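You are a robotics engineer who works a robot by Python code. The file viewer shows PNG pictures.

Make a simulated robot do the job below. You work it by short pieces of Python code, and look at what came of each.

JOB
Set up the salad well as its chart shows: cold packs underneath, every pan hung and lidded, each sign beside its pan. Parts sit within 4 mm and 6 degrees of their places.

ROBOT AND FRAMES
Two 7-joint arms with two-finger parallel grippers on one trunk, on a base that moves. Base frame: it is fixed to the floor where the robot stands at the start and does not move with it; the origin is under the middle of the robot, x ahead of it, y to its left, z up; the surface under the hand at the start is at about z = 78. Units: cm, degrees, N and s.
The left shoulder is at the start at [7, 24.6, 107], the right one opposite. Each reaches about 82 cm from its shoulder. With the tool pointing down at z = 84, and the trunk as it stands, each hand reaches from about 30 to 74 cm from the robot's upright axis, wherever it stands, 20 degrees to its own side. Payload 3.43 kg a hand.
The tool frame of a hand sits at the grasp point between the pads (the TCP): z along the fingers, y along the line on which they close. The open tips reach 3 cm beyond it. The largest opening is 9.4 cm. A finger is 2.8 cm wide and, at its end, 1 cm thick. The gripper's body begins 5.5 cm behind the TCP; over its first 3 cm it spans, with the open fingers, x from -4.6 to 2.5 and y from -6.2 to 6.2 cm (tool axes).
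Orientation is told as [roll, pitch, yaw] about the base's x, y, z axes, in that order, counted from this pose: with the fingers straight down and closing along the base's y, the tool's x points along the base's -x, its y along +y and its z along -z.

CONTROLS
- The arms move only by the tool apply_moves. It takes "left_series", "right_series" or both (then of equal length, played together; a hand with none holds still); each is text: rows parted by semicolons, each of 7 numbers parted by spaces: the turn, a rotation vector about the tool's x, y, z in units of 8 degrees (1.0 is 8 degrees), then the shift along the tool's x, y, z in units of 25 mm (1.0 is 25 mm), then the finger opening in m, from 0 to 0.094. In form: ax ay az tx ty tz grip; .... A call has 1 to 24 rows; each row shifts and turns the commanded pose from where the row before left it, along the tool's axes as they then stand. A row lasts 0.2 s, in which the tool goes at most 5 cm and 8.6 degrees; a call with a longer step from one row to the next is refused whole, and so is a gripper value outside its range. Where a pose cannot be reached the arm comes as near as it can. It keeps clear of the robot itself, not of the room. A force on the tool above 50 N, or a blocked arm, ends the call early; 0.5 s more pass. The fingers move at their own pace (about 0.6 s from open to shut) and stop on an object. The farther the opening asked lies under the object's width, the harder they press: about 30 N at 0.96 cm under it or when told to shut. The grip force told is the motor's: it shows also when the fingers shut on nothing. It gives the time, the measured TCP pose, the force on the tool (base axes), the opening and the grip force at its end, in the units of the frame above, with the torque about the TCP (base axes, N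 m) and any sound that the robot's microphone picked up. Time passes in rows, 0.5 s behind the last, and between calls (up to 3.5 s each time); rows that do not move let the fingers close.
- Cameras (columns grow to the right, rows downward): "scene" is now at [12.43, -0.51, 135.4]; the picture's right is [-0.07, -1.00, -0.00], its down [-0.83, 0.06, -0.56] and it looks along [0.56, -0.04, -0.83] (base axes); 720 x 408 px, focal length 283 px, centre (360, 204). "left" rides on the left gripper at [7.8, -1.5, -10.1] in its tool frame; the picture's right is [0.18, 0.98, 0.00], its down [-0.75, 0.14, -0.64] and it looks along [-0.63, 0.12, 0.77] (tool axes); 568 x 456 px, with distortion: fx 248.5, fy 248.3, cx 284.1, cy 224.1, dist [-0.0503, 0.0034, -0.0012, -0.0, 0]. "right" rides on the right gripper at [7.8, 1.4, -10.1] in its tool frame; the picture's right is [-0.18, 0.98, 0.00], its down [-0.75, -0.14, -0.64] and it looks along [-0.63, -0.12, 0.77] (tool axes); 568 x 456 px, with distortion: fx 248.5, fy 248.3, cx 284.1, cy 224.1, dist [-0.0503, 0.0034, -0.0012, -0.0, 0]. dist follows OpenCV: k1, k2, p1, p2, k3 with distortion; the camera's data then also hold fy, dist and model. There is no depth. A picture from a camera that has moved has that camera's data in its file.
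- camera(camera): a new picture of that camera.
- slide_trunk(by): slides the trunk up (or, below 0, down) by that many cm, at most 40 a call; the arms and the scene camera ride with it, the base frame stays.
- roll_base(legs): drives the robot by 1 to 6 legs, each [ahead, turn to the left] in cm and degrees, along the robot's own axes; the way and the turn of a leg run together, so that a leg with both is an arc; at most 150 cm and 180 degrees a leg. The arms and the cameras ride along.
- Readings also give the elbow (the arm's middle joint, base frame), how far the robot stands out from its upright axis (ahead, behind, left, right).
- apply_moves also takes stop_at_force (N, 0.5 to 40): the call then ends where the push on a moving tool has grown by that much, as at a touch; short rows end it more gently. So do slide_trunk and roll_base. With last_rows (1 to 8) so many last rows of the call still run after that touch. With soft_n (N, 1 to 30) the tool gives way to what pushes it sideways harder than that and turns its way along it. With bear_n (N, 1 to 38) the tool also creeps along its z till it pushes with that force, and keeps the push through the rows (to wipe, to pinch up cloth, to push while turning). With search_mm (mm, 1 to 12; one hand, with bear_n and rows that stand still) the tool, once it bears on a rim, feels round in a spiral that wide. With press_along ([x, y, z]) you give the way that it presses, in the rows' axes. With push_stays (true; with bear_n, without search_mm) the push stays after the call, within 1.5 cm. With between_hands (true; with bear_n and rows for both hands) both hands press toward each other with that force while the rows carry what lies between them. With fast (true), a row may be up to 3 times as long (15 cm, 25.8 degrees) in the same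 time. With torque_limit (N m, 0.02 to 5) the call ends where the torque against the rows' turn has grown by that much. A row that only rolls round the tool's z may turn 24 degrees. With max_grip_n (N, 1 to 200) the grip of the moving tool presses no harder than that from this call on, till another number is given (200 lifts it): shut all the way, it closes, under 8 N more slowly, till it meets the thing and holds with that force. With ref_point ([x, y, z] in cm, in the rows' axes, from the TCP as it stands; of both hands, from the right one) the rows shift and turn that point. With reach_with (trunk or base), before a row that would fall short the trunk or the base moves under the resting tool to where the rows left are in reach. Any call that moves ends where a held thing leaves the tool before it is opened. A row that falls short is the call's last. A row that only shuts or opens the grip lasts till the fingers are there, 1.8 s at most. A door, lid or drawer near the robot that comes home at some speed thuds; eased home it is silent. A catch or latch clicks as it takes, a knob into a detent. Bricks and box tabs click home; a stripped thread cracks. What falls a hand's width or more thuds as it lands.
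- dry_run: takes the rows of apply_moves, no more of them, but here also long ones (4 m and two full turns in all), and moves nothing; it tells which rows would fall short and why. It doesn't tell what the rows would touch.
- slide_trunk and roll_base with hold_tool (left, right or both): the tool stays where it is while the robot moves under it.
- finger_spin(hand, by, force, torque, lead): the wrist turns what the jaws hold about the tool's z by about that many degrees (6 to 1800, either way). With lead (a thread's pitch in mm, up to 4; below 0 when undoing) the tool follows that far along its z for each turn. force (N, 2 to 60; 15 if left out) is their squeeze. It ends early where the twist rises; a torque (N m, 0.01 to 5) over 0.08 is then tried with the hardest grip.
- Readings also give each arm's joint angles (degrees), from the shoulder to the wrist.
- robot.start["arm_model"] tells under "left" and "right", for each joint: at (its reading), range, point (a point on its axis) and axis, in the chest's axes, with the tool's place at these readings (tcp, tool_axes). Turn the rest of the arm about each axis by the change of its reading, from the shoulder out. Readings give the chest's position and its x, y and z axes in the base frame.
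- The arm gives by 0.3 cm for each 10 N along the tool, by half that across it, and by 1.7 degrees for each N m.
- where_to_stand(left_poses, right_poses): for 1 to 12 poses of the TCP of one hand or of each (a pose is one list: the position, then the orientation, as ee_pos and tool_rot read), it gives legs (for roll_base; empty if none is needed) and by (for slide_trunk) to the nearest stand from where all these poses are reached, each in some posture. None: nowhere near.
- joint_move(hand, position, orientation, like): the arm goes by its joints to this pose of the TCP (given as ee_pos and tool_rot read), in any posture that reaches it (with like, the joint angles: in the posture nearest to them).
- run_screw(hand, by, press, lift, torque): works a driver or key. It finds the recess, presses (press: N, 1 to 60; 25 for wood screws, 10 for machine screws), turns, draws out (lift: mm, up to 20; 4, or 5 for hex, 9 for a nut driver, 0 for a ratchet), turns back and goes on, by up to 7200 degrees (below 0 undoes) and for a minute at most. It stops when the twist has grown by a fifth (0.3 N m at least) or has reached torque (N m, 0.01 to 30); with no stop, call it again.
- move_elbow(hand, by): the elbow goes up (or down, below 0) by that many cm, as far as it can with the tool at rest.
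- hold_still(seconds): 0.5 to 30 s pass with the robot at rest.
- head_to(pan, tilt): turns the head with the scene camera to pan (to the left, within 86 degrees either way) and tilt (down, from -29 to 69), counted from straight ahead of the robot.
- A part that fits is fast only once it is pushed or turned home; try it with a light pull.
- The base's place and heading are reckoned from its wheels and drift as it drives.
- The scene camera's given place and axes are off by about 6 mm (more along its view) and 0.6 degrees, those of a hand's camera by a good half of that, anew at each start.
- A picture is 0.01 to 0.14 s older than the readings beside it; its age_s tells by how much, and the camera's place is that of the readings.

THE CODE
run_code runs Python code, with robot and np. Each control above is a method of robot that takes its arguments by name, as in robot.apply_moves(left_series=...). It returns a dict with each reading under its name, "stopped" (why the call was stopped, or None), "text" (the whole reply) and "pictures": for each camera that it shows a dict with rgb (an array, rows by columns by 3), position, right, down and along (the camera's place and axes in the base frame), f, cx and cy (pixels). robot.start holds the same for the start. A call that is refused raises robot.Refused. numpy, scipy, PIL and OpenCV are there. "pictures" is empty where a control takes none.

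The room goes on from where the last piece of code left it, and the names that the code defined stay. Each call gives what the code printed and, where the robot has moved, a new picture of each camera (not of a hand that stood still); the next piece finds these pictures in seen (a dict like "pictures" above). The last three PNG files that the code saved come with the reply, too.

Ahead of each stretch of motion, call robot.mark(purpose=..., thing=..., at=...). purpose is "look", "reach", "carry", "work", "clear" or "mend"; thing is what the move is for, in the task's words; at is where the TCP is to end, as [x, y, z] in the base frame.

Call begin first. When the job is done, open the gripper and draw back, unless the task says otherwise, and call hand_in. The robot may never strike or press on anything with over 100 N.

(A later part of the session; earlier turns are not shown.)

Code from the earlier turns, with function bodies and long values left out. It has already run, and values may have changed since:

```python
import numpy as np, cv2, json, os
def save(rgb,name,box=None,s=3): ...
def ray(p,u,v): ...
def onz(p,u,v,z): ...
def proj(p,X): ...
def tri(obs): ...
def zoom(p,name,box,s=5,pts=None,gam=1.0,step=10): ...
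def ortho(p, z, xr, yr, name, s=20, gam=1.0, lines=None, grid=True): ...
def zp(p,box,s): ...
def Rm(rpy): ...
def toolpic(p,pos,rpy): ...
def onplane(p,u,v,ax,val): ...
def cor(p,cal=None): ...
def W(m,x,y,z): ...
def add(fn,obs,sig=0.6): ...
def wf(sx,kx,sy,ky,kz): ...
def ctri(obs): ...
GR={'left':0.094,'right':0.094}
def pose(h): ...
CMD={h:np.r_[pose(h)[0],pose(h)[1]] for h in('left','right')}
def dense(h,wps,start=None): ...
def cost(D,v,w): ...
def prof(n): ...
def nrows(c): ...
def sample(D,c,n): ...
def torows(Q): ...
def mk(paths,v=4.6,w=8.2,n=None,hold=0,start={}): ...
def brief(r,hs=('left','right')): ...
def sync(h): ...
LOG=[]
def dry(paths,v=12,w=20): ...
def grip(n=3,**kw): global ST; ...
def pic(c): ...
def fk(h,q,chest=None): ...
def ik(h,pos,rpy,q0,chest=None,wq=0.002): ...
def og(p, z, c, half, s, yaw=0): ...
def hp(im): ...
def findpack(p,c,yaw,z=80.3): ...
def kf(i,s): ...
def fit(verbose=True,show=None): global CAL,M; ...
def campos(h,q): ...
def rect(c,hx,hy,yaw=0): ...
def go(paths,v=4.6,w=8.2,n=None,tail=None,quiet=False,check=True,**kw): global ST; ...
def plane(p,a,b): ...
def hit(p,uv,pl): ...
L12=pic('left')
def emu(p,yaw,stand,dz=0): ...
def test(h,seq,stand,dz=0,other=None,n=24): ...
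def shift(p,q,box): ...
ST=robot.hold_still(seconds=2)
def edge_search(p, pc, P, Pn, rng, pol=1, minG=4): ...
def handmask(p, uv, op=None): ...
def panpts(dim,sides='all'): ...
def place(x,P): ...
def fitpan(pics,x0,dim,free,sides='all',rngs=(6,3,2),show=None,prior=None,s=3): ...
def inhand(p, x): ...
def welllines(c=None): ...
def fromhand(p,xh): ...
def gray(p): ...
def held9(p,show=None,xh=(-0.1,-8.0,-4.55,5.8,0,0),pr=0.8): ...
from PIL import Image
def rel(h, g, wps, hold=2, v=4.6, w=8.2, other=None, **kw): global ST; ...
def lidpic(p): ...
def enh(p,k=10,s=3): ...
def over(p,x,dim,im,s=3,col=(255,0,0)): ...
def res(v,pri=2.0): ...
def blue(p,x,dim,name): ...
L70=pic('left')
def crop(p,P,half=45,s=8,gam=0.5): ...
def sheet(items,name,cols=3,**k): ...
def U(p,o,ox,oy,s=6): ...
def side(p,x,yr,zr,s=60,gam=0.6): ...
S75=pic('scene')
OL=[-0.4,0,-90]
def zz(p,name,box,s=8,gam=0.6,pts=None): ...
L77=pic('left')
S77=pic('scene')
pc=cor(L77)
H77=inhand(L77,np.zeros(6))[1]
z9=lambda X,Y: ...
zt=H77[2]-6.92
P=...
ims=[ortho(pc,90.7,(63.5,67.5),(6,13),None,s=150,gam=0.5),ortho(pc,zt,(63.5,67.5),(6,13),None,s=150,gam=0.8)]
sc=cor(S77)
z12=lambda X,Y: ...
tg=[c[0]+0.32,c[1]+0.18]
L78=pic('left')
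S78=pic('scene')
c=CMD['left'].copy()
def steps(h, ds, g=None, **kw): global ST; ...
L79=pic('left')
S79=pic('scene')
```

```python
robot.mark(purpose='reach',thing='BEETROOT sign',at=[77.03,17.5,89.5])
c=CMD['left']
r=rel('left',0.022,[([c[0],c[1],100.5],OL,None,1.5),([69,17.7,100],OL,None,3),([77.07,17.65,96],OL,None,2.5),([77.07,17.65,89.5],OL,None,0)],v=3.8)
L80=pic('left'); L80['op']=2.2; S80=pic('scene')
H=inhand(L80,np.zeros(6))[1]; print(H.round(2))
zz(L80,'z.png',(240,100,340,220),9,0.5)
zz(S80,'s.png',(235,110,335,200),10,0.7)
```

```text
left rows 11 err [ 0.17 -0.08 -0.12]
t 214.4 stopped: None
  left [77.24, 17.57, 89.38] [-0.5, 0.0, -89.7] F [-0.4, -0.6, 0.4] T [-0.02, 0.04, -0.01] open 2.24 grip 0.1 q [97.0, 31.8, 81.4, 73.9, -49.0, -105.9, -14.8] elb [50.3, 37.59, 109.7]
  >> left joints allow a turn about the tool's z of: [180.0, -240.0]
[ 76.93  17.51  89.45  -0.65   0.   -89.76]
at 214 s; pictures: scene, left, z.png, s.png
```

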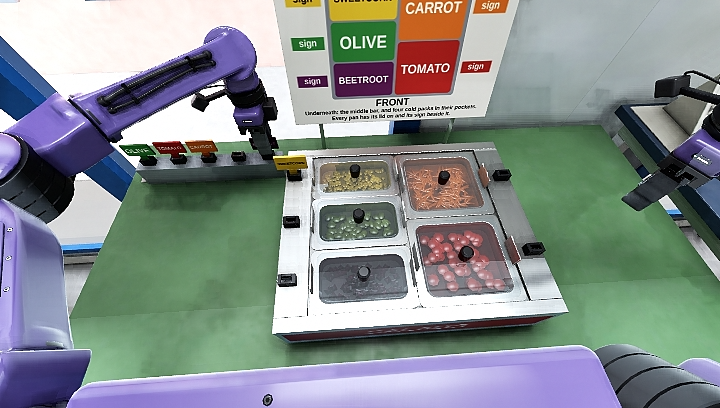

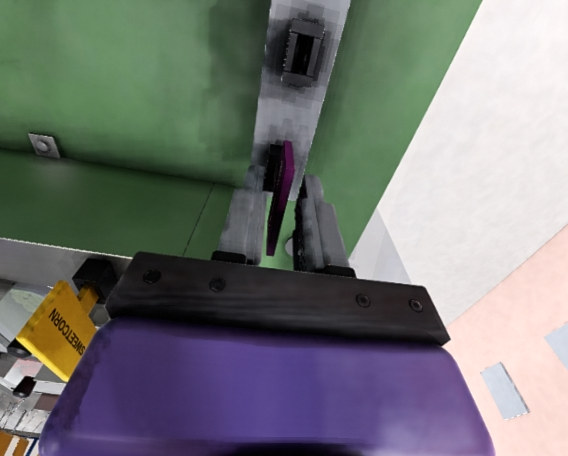

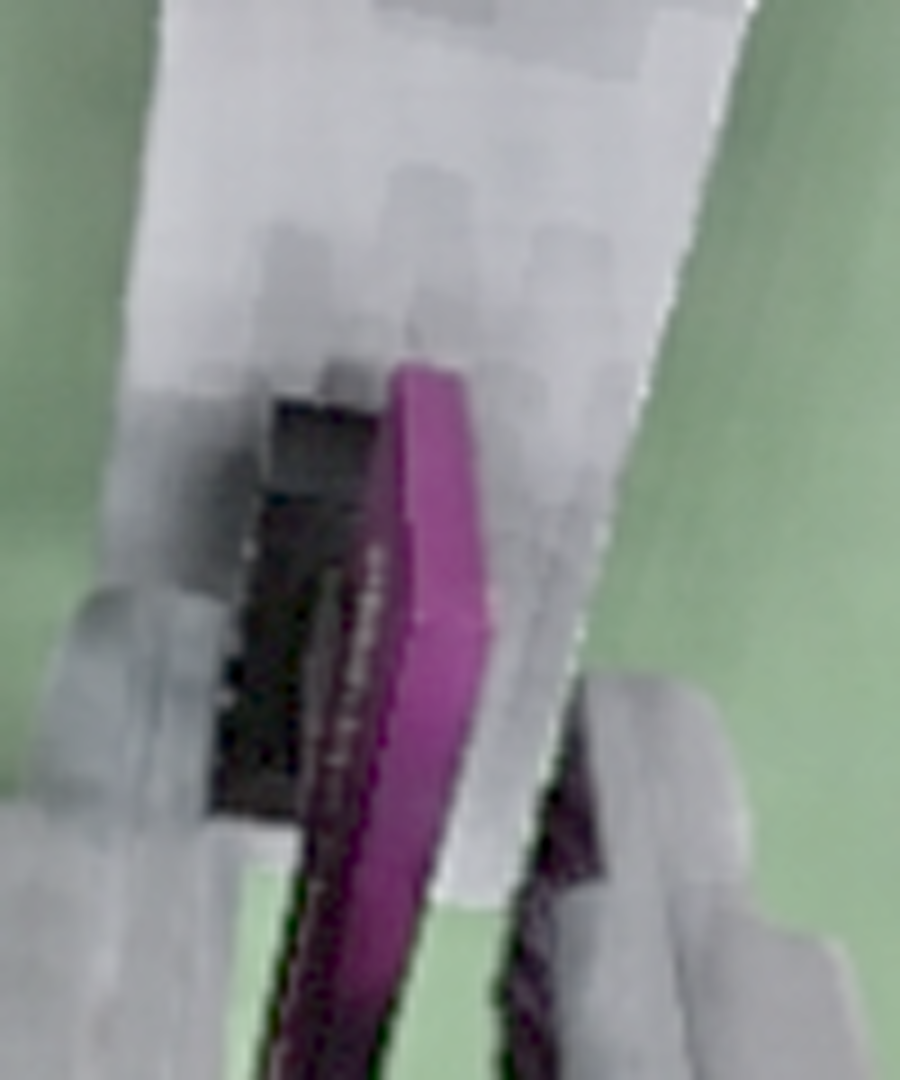

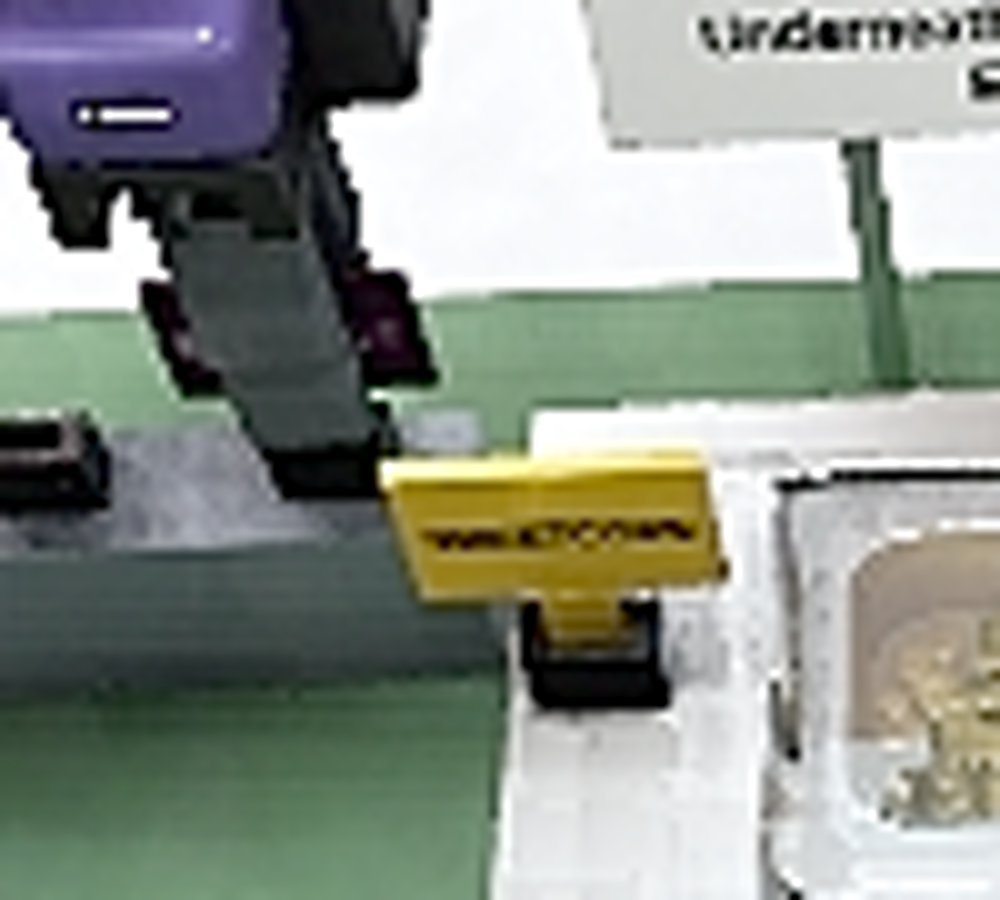

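```python
print(test('left',[([48,17,100],-90),([44,9.8,99],-90),([44,9.8,94.7],-90)],(17.26,0,0)))
r=grip(1,left=0.0)
L81=pic('left'); L81['op']=ST['left_opening']
assert 0.3<ST['left_opening']<1.1
robot.mark(purpose='carry',thing='BEETROOT sign',at=[44.05,9.75,95.2])
c=CMD['left']
r=go({'left':[([c[0],c[1],92.0],OL,None,0)]},n=3,stop_at_force=20,quiet=True)
assert not r['stopped']
r=go({'left':[([c[0]-0.5,c[1]+0.5,96.5],OL,None,2),([62,20,99],OL,None,6),([47,17,99.5],OL,None,4),([44.1,9.85,99.3],OL,None,1),([44.1,9.85,97.8],OL,None,0)]},v=4.2)
L82=pic('left'); L82['op']=ST['left_opening']; S82=pic('scene')
Image.fromarray(np.hstack([zz(p,None,(255,115,315,200),10,0.45) for p in (L81,L82,L78)])).save('z.png')
zz(S82,'s.png',(240,215,340,305),10,0.6)
print(inhand(L82,np.zeros(6))[1].round(2))
```

```text
ok
t 215.0 stopped: None
  left [77.23, 17.56, 89.42] [-0.6, 0.0, -90.2] F [-0.7, 0.0, 0.9] T [0.02, 0.04, 0.03] open 0.87 grip 30.1 q [96.9, 31.8, 81.5, 73.8, -49.0, -105.9, -15.3] elb [50.3, 37.59, 109.7]
  >> left joints allow a turn about the tool's z of: [180.0, -240.0]
left rows 12 err [-0.02 -0.07 -0.12]
t 219.5 stopped: None
  left [44.08, 9.78, 97.68] [-0.6, -0.1, -90.2] F [0.4, -0.2, 0.5] T [-0.01, 0.0, 0.01] open 0.86 grip 29.7 q [123.3, 45.3, 83.6, 141.0, -30.1, -100.3, 33.4] elb [42.82, 43.29, 119.14]
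  >> left joints allow a turn about the tool's z of: [260.0, -170.0]
[ 44.08   9.7   97.72  -0.62  -0.13 -90.2 ]
at 220 s; pictures: scene, left, z.png, s.png
```

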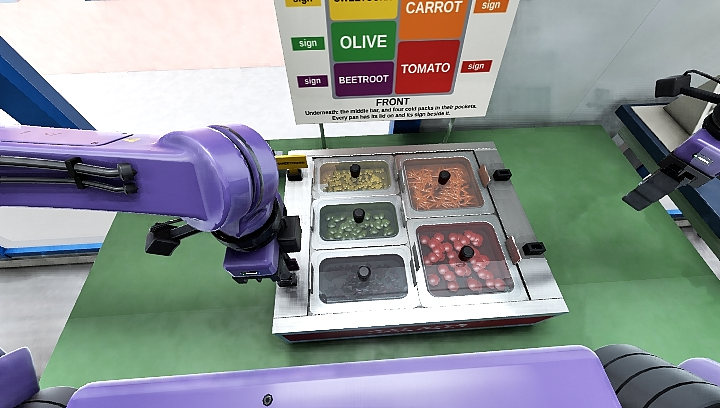

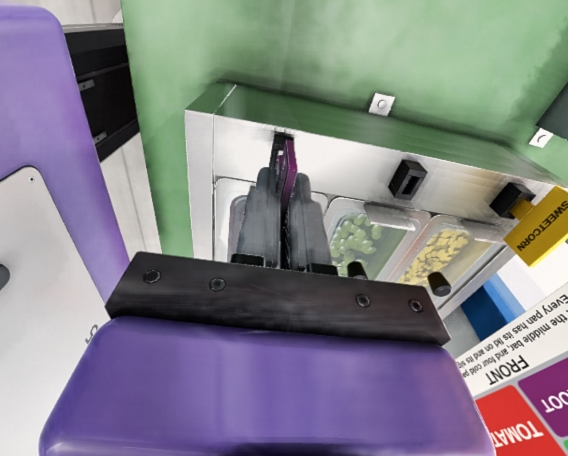

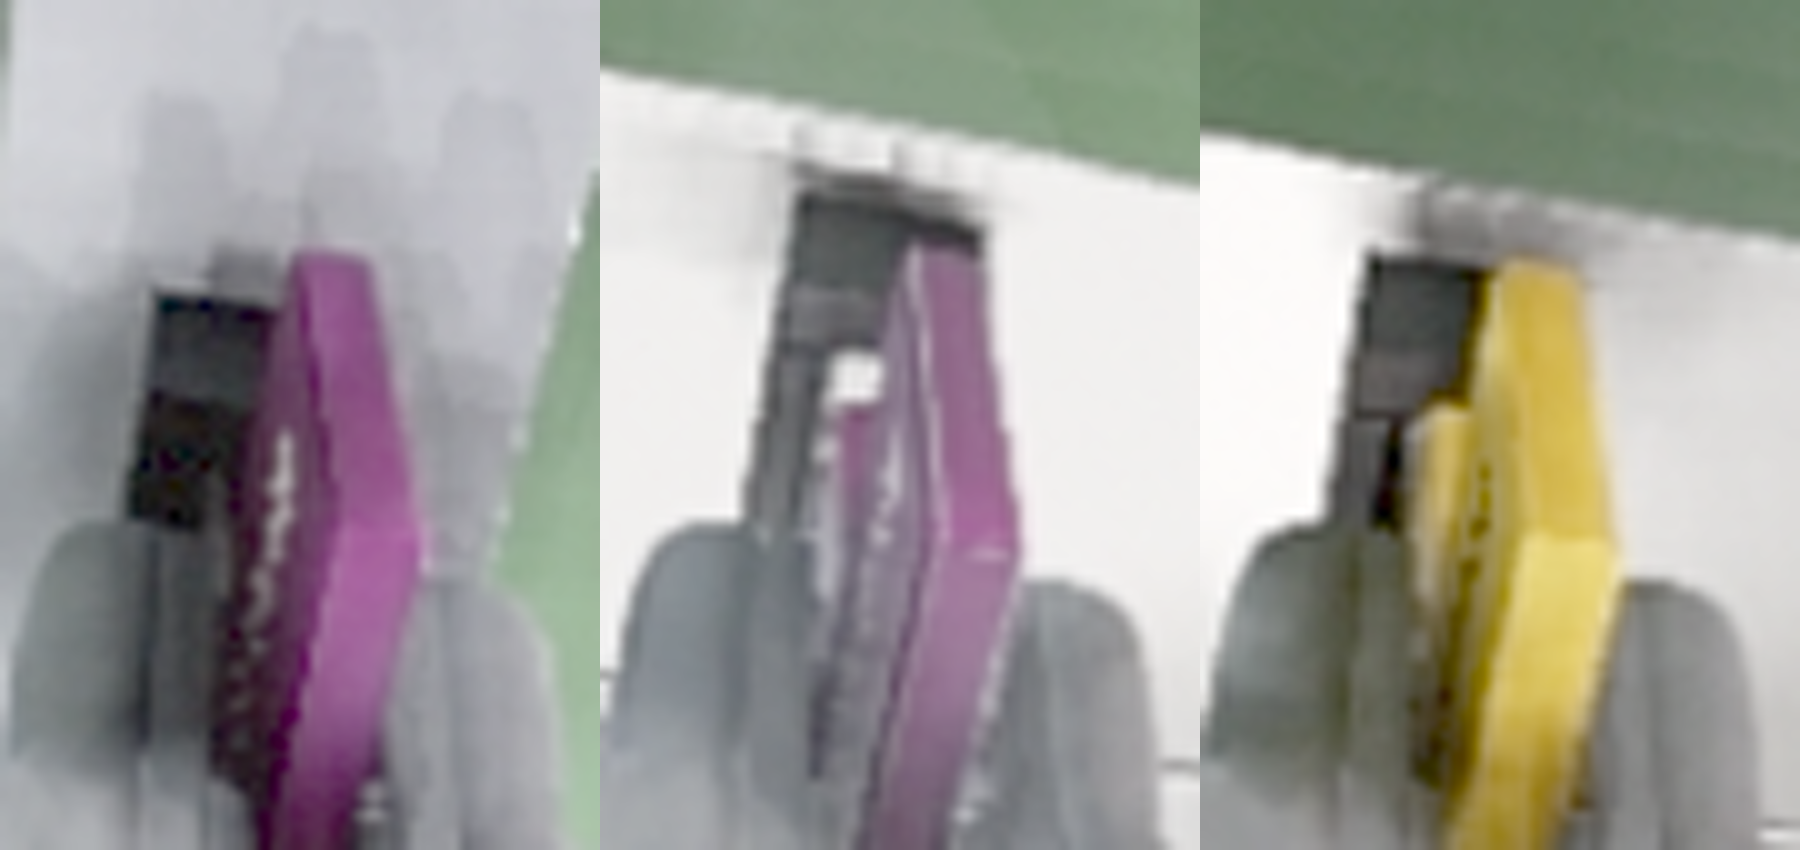

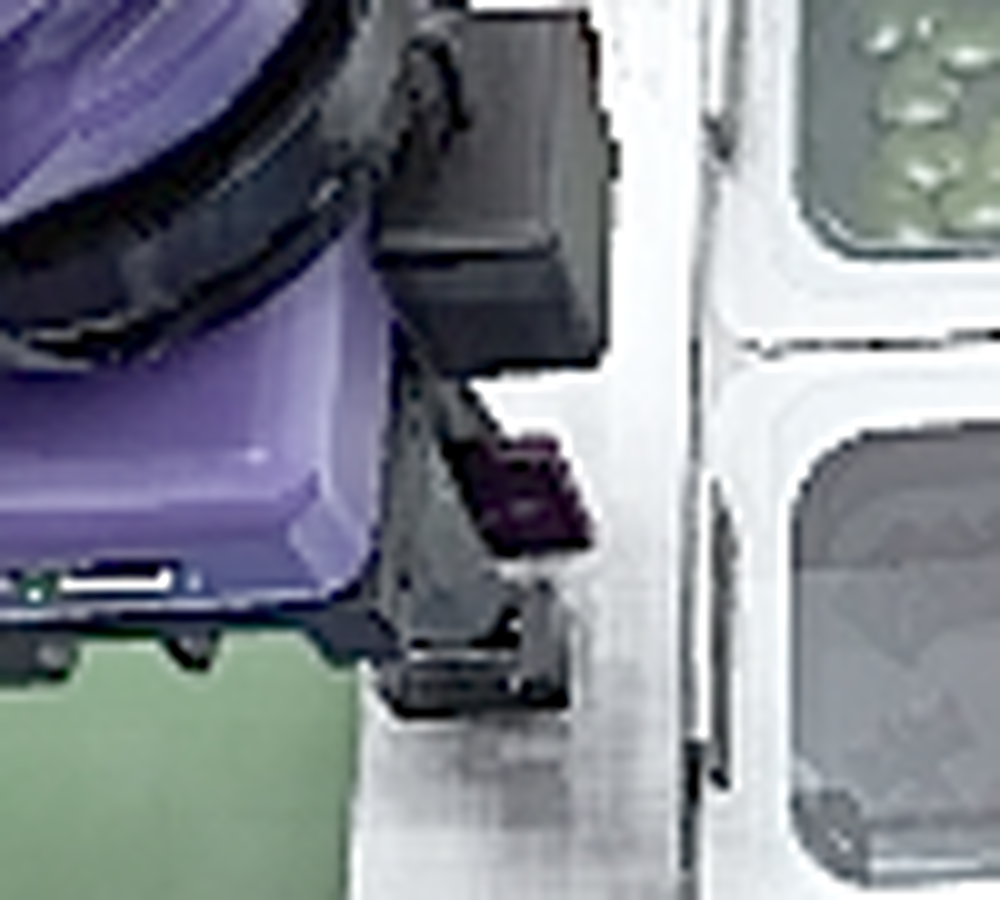

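```python
z9=lambda X,Y:(240+X/9-.5,100+Y/9-.5)
obs=[(L77,*z9(343,207)),(L78,*z9(287,360)),(L79,*z9(285,412))]
print('corn base corner',ctri(obs))
for zw in (88.5,88.7,88.9): print(zw,[onz(cor(p),u,v,zw)[:2].round(2).tolist() for p,u,v in obs])
def offs(p,corner,stem,zw=88.65,dz=6.55):
    H=inhand(p,np.zeros(6))[1]; pc=cor(p)
    C=onz(pc,*corner,zw); T=onz(pc,*stem,H[2]-dz)
    return (C-T)[:2],C,T
for p,u,v in obs: print([np.round(a,2) for a in offs(p,(u,v),(277.3-.5,155.0-.5))])
z10=lambda X,Y,k=0:(255+(X-600*k)/10-.5,115+Y/10-.5)
print('beet',[np.round(a,2) for a in offs(L82,z10(800,190,1),z10(838,403,1),dz=6.38)])
Image.fromarray(np.hstack([zz(p,None,(264,124,300,172),22,0.6) for p in (L82,L78)])).save('z.png')
```

```text
corn base corner (array([64.82665428, 10.59109768, 87.49214383]), [0.02, 0.04, 0.06])
88.5 [[64.81, 10.9], [64.84, 10.98], [64.75, 11.0]]
88.7 [[64.8, 10.97], [64.84, 11.06], [64.74, 11.08]]
88.9 [[64.8, 11.03], [64.84, 11.14], [64.74, 11.17]]
[array([-0.15,  0.6 ]), array([64.8 , 10.95, 88.65]), array([64.96, 10.35, 93.89])]
[array([-0.52,  0.34]), array([64.84, 11.04, 88.65]), array([65.36, 10.7 , 90.42])]
[array([-0.51,  0.62]), array([64.74, 11.06, 88.65]), array([65.25, 10.45, 88.63])]
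beet [array([-0.46,  0.49]), array([43.25, 10.98, 88.65]), array([43.7 , 10.49, 91.34])]
at 220 s; pictures: z.png
```

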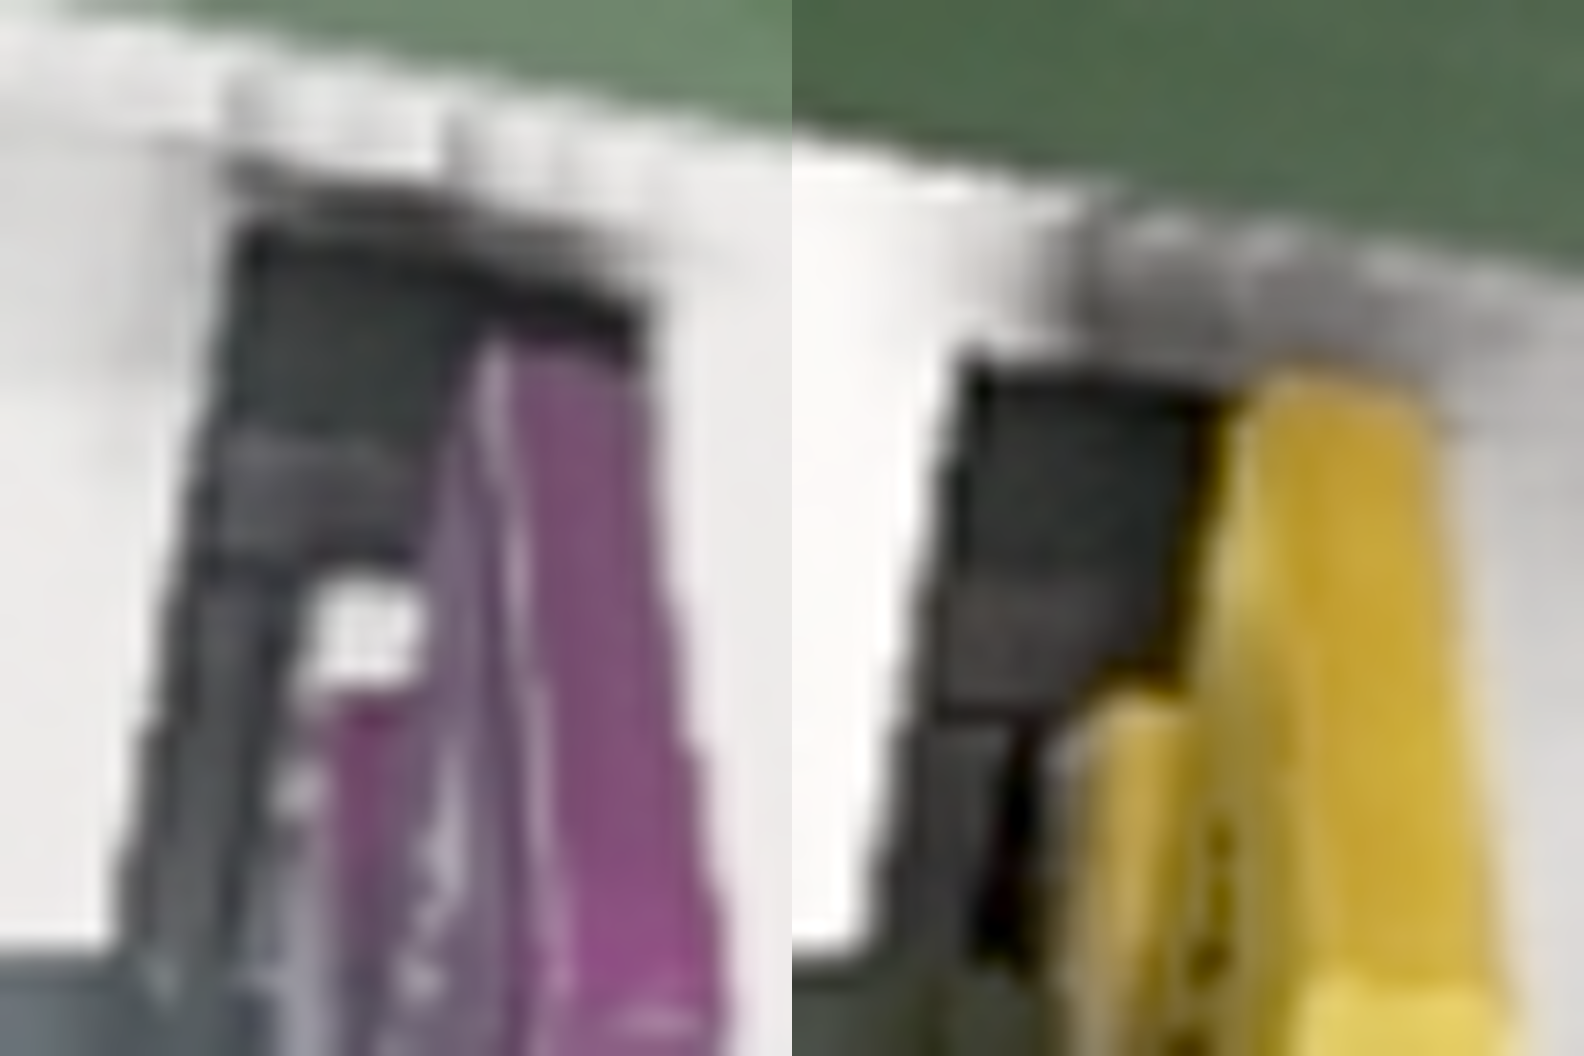

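```python
r=steps('left',[[0.04,-0.1,-0.1],[0,0,-0.4],[0,0,-0.5],[0,0,-0.5],[0,0,-0.5],[0,0,-0.5],[0,0,-0.5]],stop_at_force=5)
L83=pic('left'); L83['op']=ST['left_opening']
Image.fromarray(np.hstack([zz(p,None,(255,115,315,200),10,0.45) for p in (L81,L83)])).save('z.png')
print(inhand(L83,np.zeros(6))[1].round(2))
```

```text
t 221.7 stopped: stopped in row 7 (left hand): the force on the tool changed by as much as was asked; the commanded pose now lies on the row's line, as far along as the tool got
  left [44.05, 9.64, 95.14] [-0.7, 0.0, -90.2] F [0.1, 0.1, 0.2] T [0.02, 0.02, 0.01] open 0.86 grip 30.1 q [120.6, 44.5, 80.8, 142.4, -36.5, -97.1, 33.4] elb [44.04, 43.01, 118.32]
  >> left joints allow a turn about the tool's z of: [260.0, -180.0]
  >> stopped in row 7 (left hand): the force on the tool changed by as much as was asked; the commanded pose now lies on the row's line, as far along as the tool got
[ 44.09   9.59  95.13  -0.6   -0.08 -90.24]
at 222 s; pictures: scene, left, z.png
```

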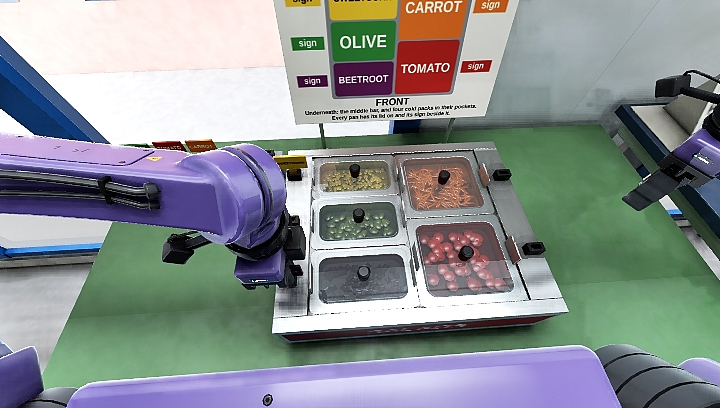

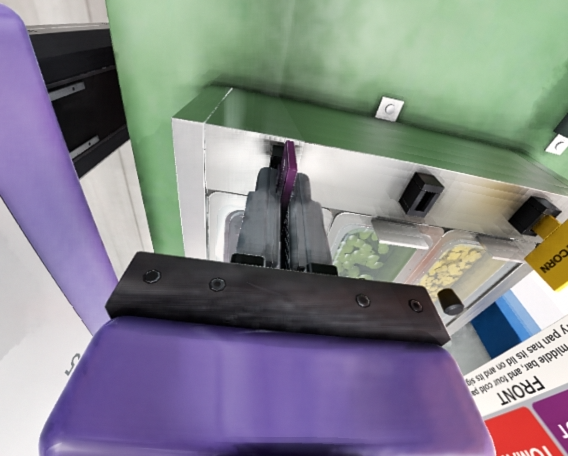

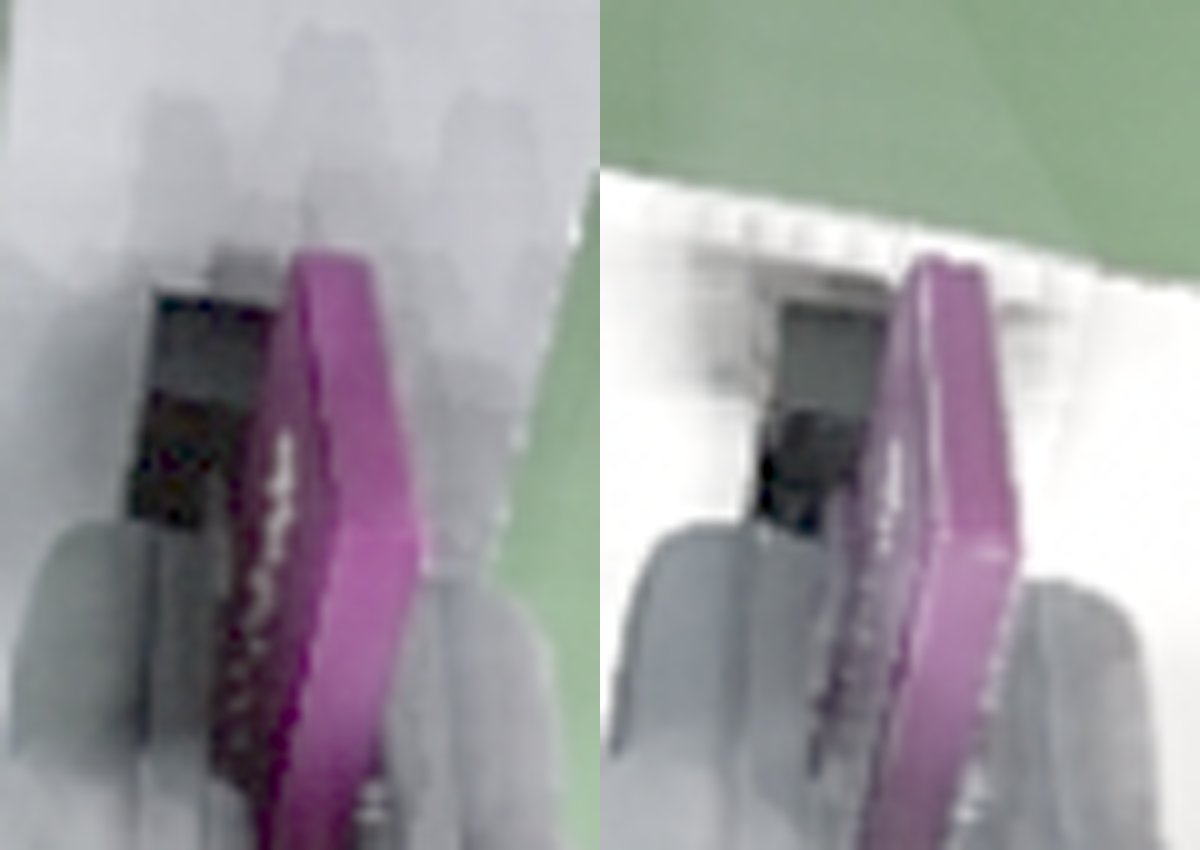

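```python
ims=[side(p,76.75,(20,51),(82,90.5),s=45) for p in (L12,S80,S75,L70)]
Image.fromarray(np.vstack(ims)).save('a.png')
```

```text
at 222 s; pictures: a.png
```

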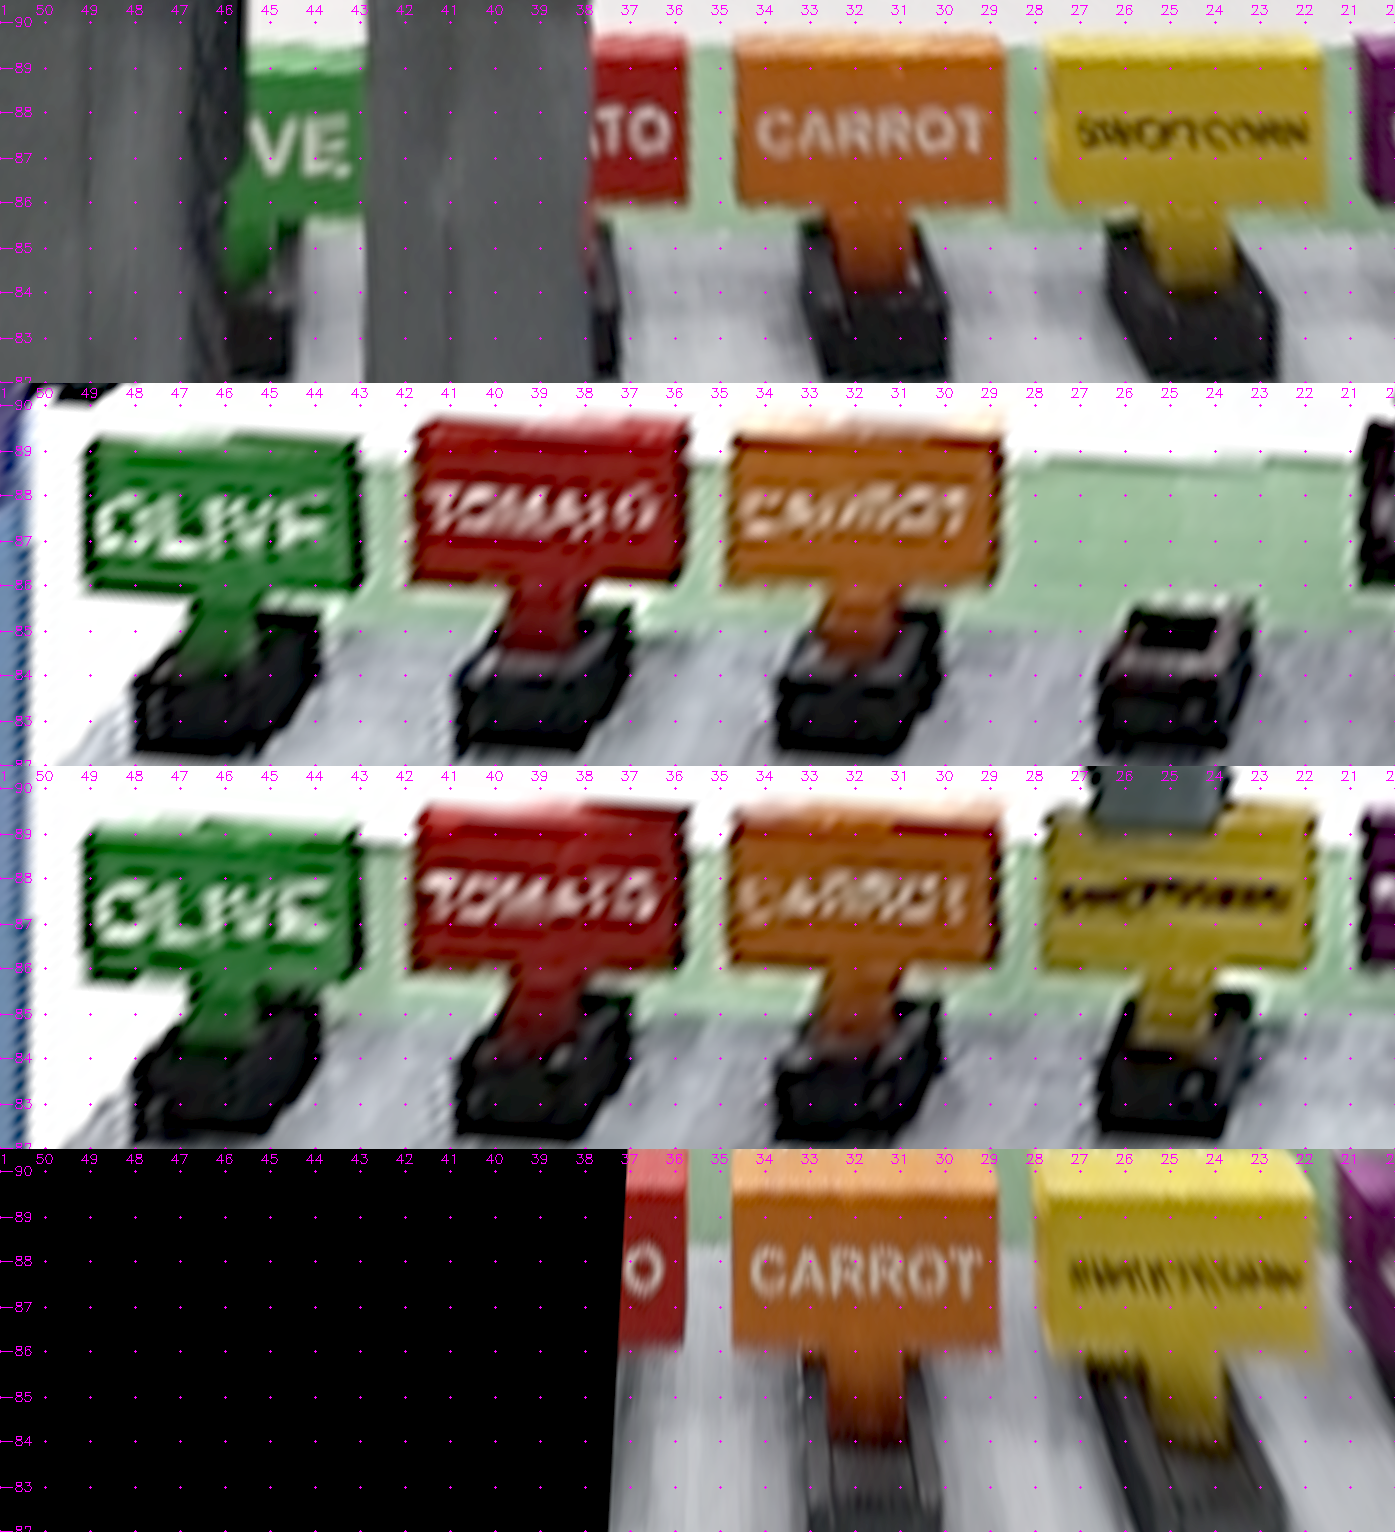

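```python
fr=onz(cor(L12),(1395-852)/1.5,228/1.5,0); print('window frame foot',fr.round(0)); assert fr[0]>100 or fr[1]>75
robot.mark(purpose='reach',thing='OLIVE sign',at=[76.75,45.8,89.5])
c=CMD['left']; OL=[0,0,-90]
r=rel('left',0.022,[([c[0],c[1],100.3],OL,None,1.5),([49,18,100],OL,None,4),([76.8,45.9,97],OL,None,3.5),([76.8,45.9,89.5],OL,None,0)],v=4.6)
L84=pic('left'); L84['op']=2.2; S84=pic('scene')
H=inhand(L84,np.zeros(6))[1]; print(H.round(2))
Image.fromarray(np.hstack([zz(p,None,(245,115,325,215),9,0.45) for p in (L80,L84)])).save('z.png')
```

```text
window frame foot [97. 87.  0.]
left rows 17 err [0.05 0.13 0.12]
t 225.8 stopped: None
  left [76.85, 46.03, 89.62] [0.3, -0.2, -89.6] F [0.4, -0.8, 0.0] T [-0.01, -0.03, 0.02] open 2.23 grip 0.1 q [98.0, 54.8, 79.5, 61.2, -49.7, -107.3, -49.5] elb [43.19, 46.82, 108.82]
  >> left joints allow a turn about the tool's z of: [130.0, -270.0]
[ 76.79  46.1   89.64   0.26  -0.11 -89.63]
at 226 s; pictures: scene, left, z.png
```

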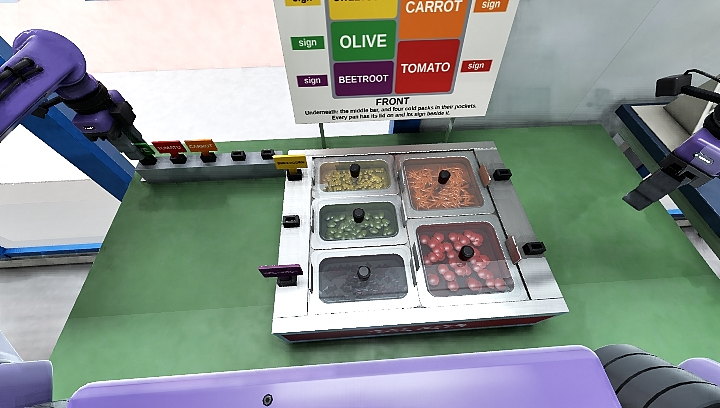

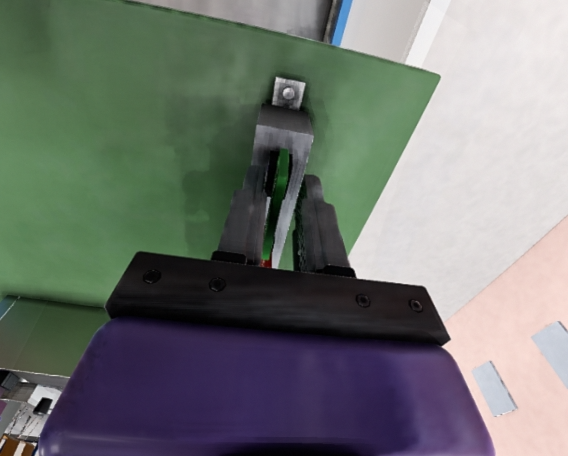

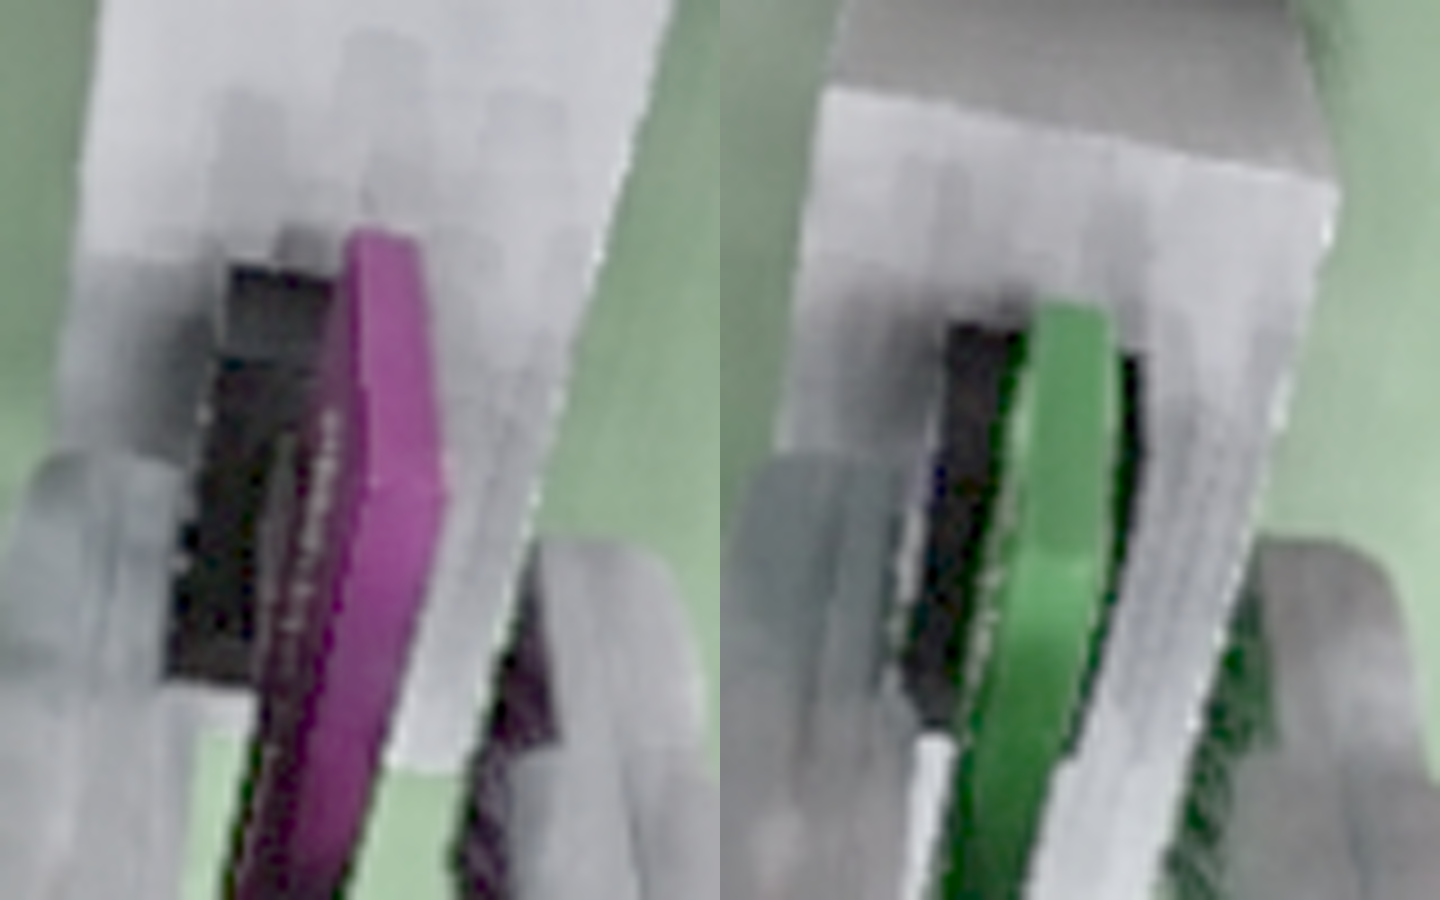

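```python
c=CMD['left']
r=go({'left':[([c[0]-0.08,c[1]-0.58,c[2]-0.08],[-0.2,0,-90.3],0.022,0)]},n=1,tail=[0.0,0.0,0.0])
L85=pic('left'); L85['op']=ST['left_opening']; H85=inhand(L85,np.zeros(6))[1]; print(H85.round(2))
assert 0.3<ST['left_opening']<1.1
robot.mark(purpose='carry',thing='OLIVE sign',at=[54.9,9.7,95.2])
c=CMD['left']
r=go({'left':[([c[0],c[1],92.0],None,None,0)]},n=3,stop_at_force=20,quiet=True)
assert not r['stopped']
OL=[-0.2,0,-90]
r=go({'left':[([c[0]-0.5,c[1],96.5],OL,None,2),([56,21,99.5],OL,None,5),([54.95,9.8,99.3],OL,None,1),([54.95,9.8,97.8],OL,None,0)]},v=4.4)
L86=pic('left'); L86['op']=ST['left_opening']
Image.fromarray(np.hstack([zz(p,None,(264,124,300,172),16,0.5) for p in (L85,L86,L82)])).save('z.png')
print(inhand(L86,np.zeros(6))[1].round(2))
```

```text
left rows 4 err [-0.08  0.45  0.04]
t 226.9 stopped: None
  left [76.64, 45.77, 89.46] [0.4, 0.2, -90.1] F [0.5, 2.5, 1.9] T [0.14, -0.05, 0.02] open 0.86 grip 30.2 q [98.1, 55.3, 79.3, 62.9, -50.3, -106.9, -49.0] elb [43.05, 47.02, 109.11]
  >> left joints allow a turn about the tool's z of: [130.0, -270.0]
[ 76.59  45.63  89.48   0.31   0.19 -90.13]
left rows 13 err [-0.06  0.18 -0.1 ]
t 231.5 stopped: None
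  left [54.89, 9.98, 97.7] [0.0, 0.0, -89.6] F [0.2, -0.4, -0.5] T [0.0, 0.03, -0.01] open 0.86 grip 30.3 q [118.1, 42.2, 79.4, 122.6, -35.2, -104.4, 20.9] elb [44.91, 42.02, 117.47]
  >> left joints allow a turn about the tool's z of: [240.0, -210.0]
[ 54.99   9.9   97.62   0.19  -0.05 -89.71]
at 231 s; pictures: scene, left, z.png
```

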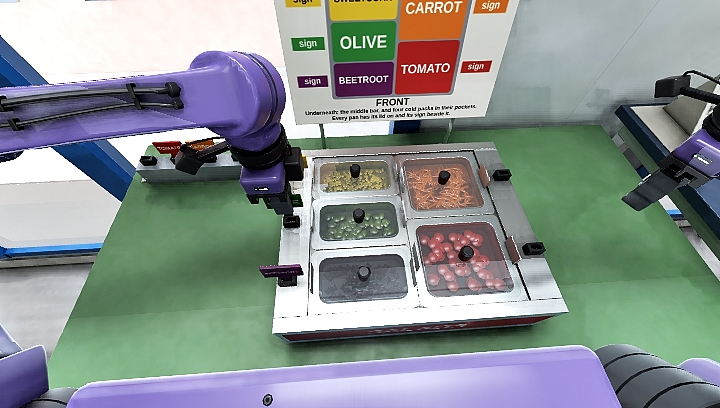

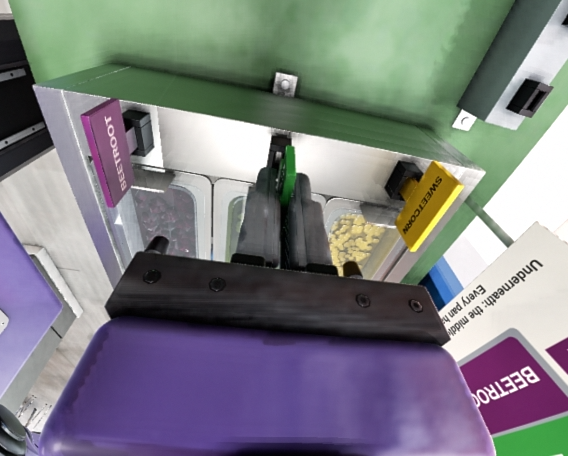

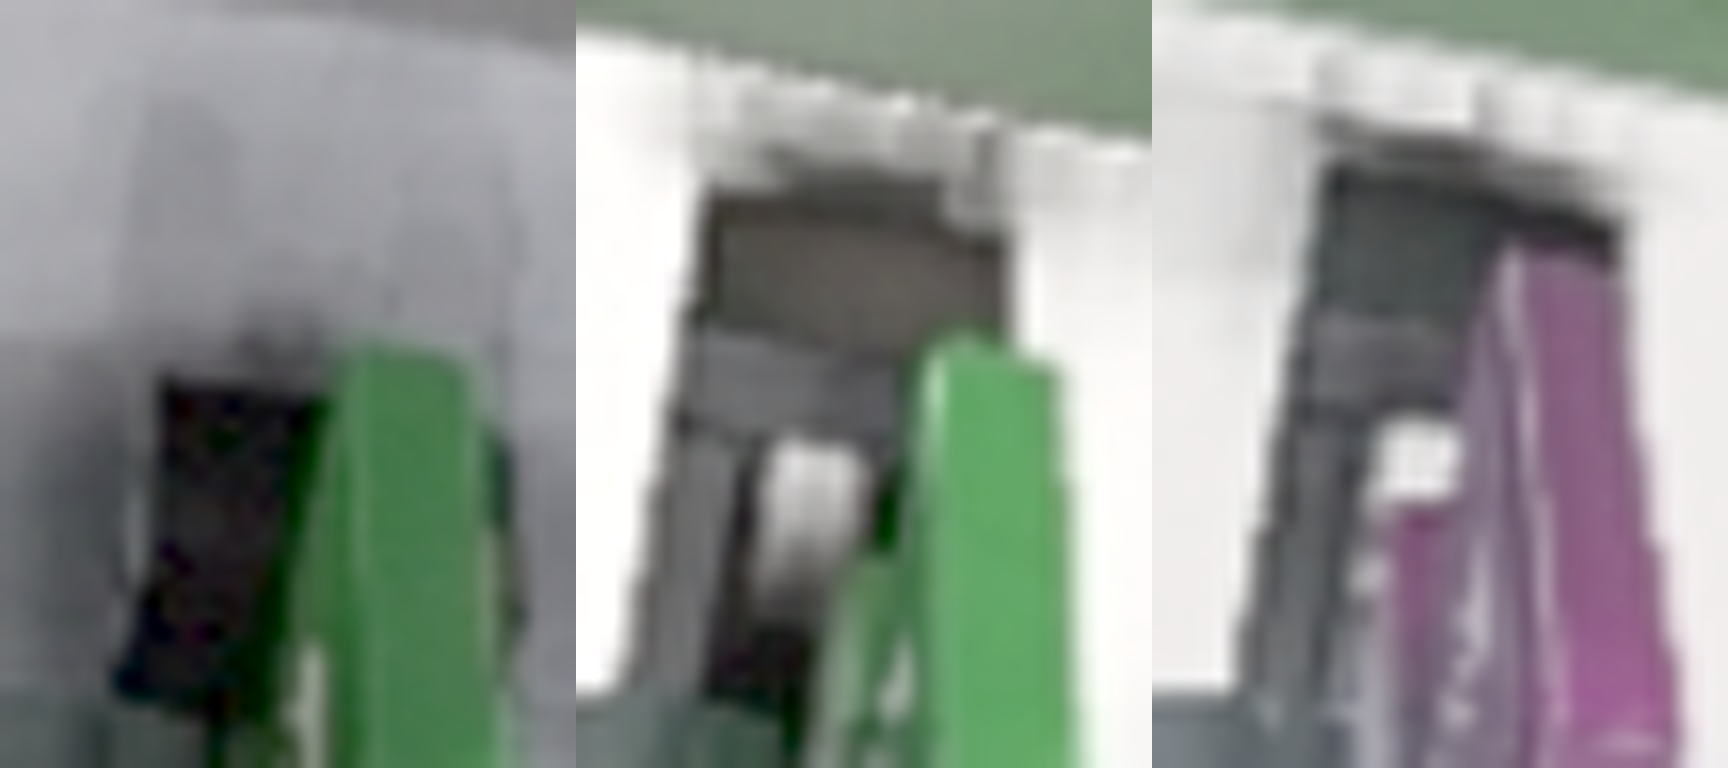

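```python
z16=lambda X,Y,k=0:(264+(X-576*k)/16-.5,124+Y/16-.5)
print('beet (ref, needed +0.04,-0.10)',[np.round(a,2) for a in offs(L82,z16(1321,163,2),z16(1385,503,2),dz=6.38)])
print('olive',[np.round(a,2) for a in offs(L86,z16(701,185,1),z16(848,556,1),dz=6.45)])
zz(L86,'z.png',(266,130,298,178),22,0.6)
S86=pic('scene'); zz(S86,'s.png',(255,180,325,240),14,0.6); 0
```

```text
beet (ref, needed +0.04,-0.10) [array([-0.48,  0.48]), array([43.21, 10.96, 88.65]), array([43.69, 10.48, 91.34])]
olive [array([-0.86,  0.62]), array([54.04, 11.07, 88.65]), array([54.9 , 10.44, 91.17])]
at 231 s; pictures: z.png, s.png
```

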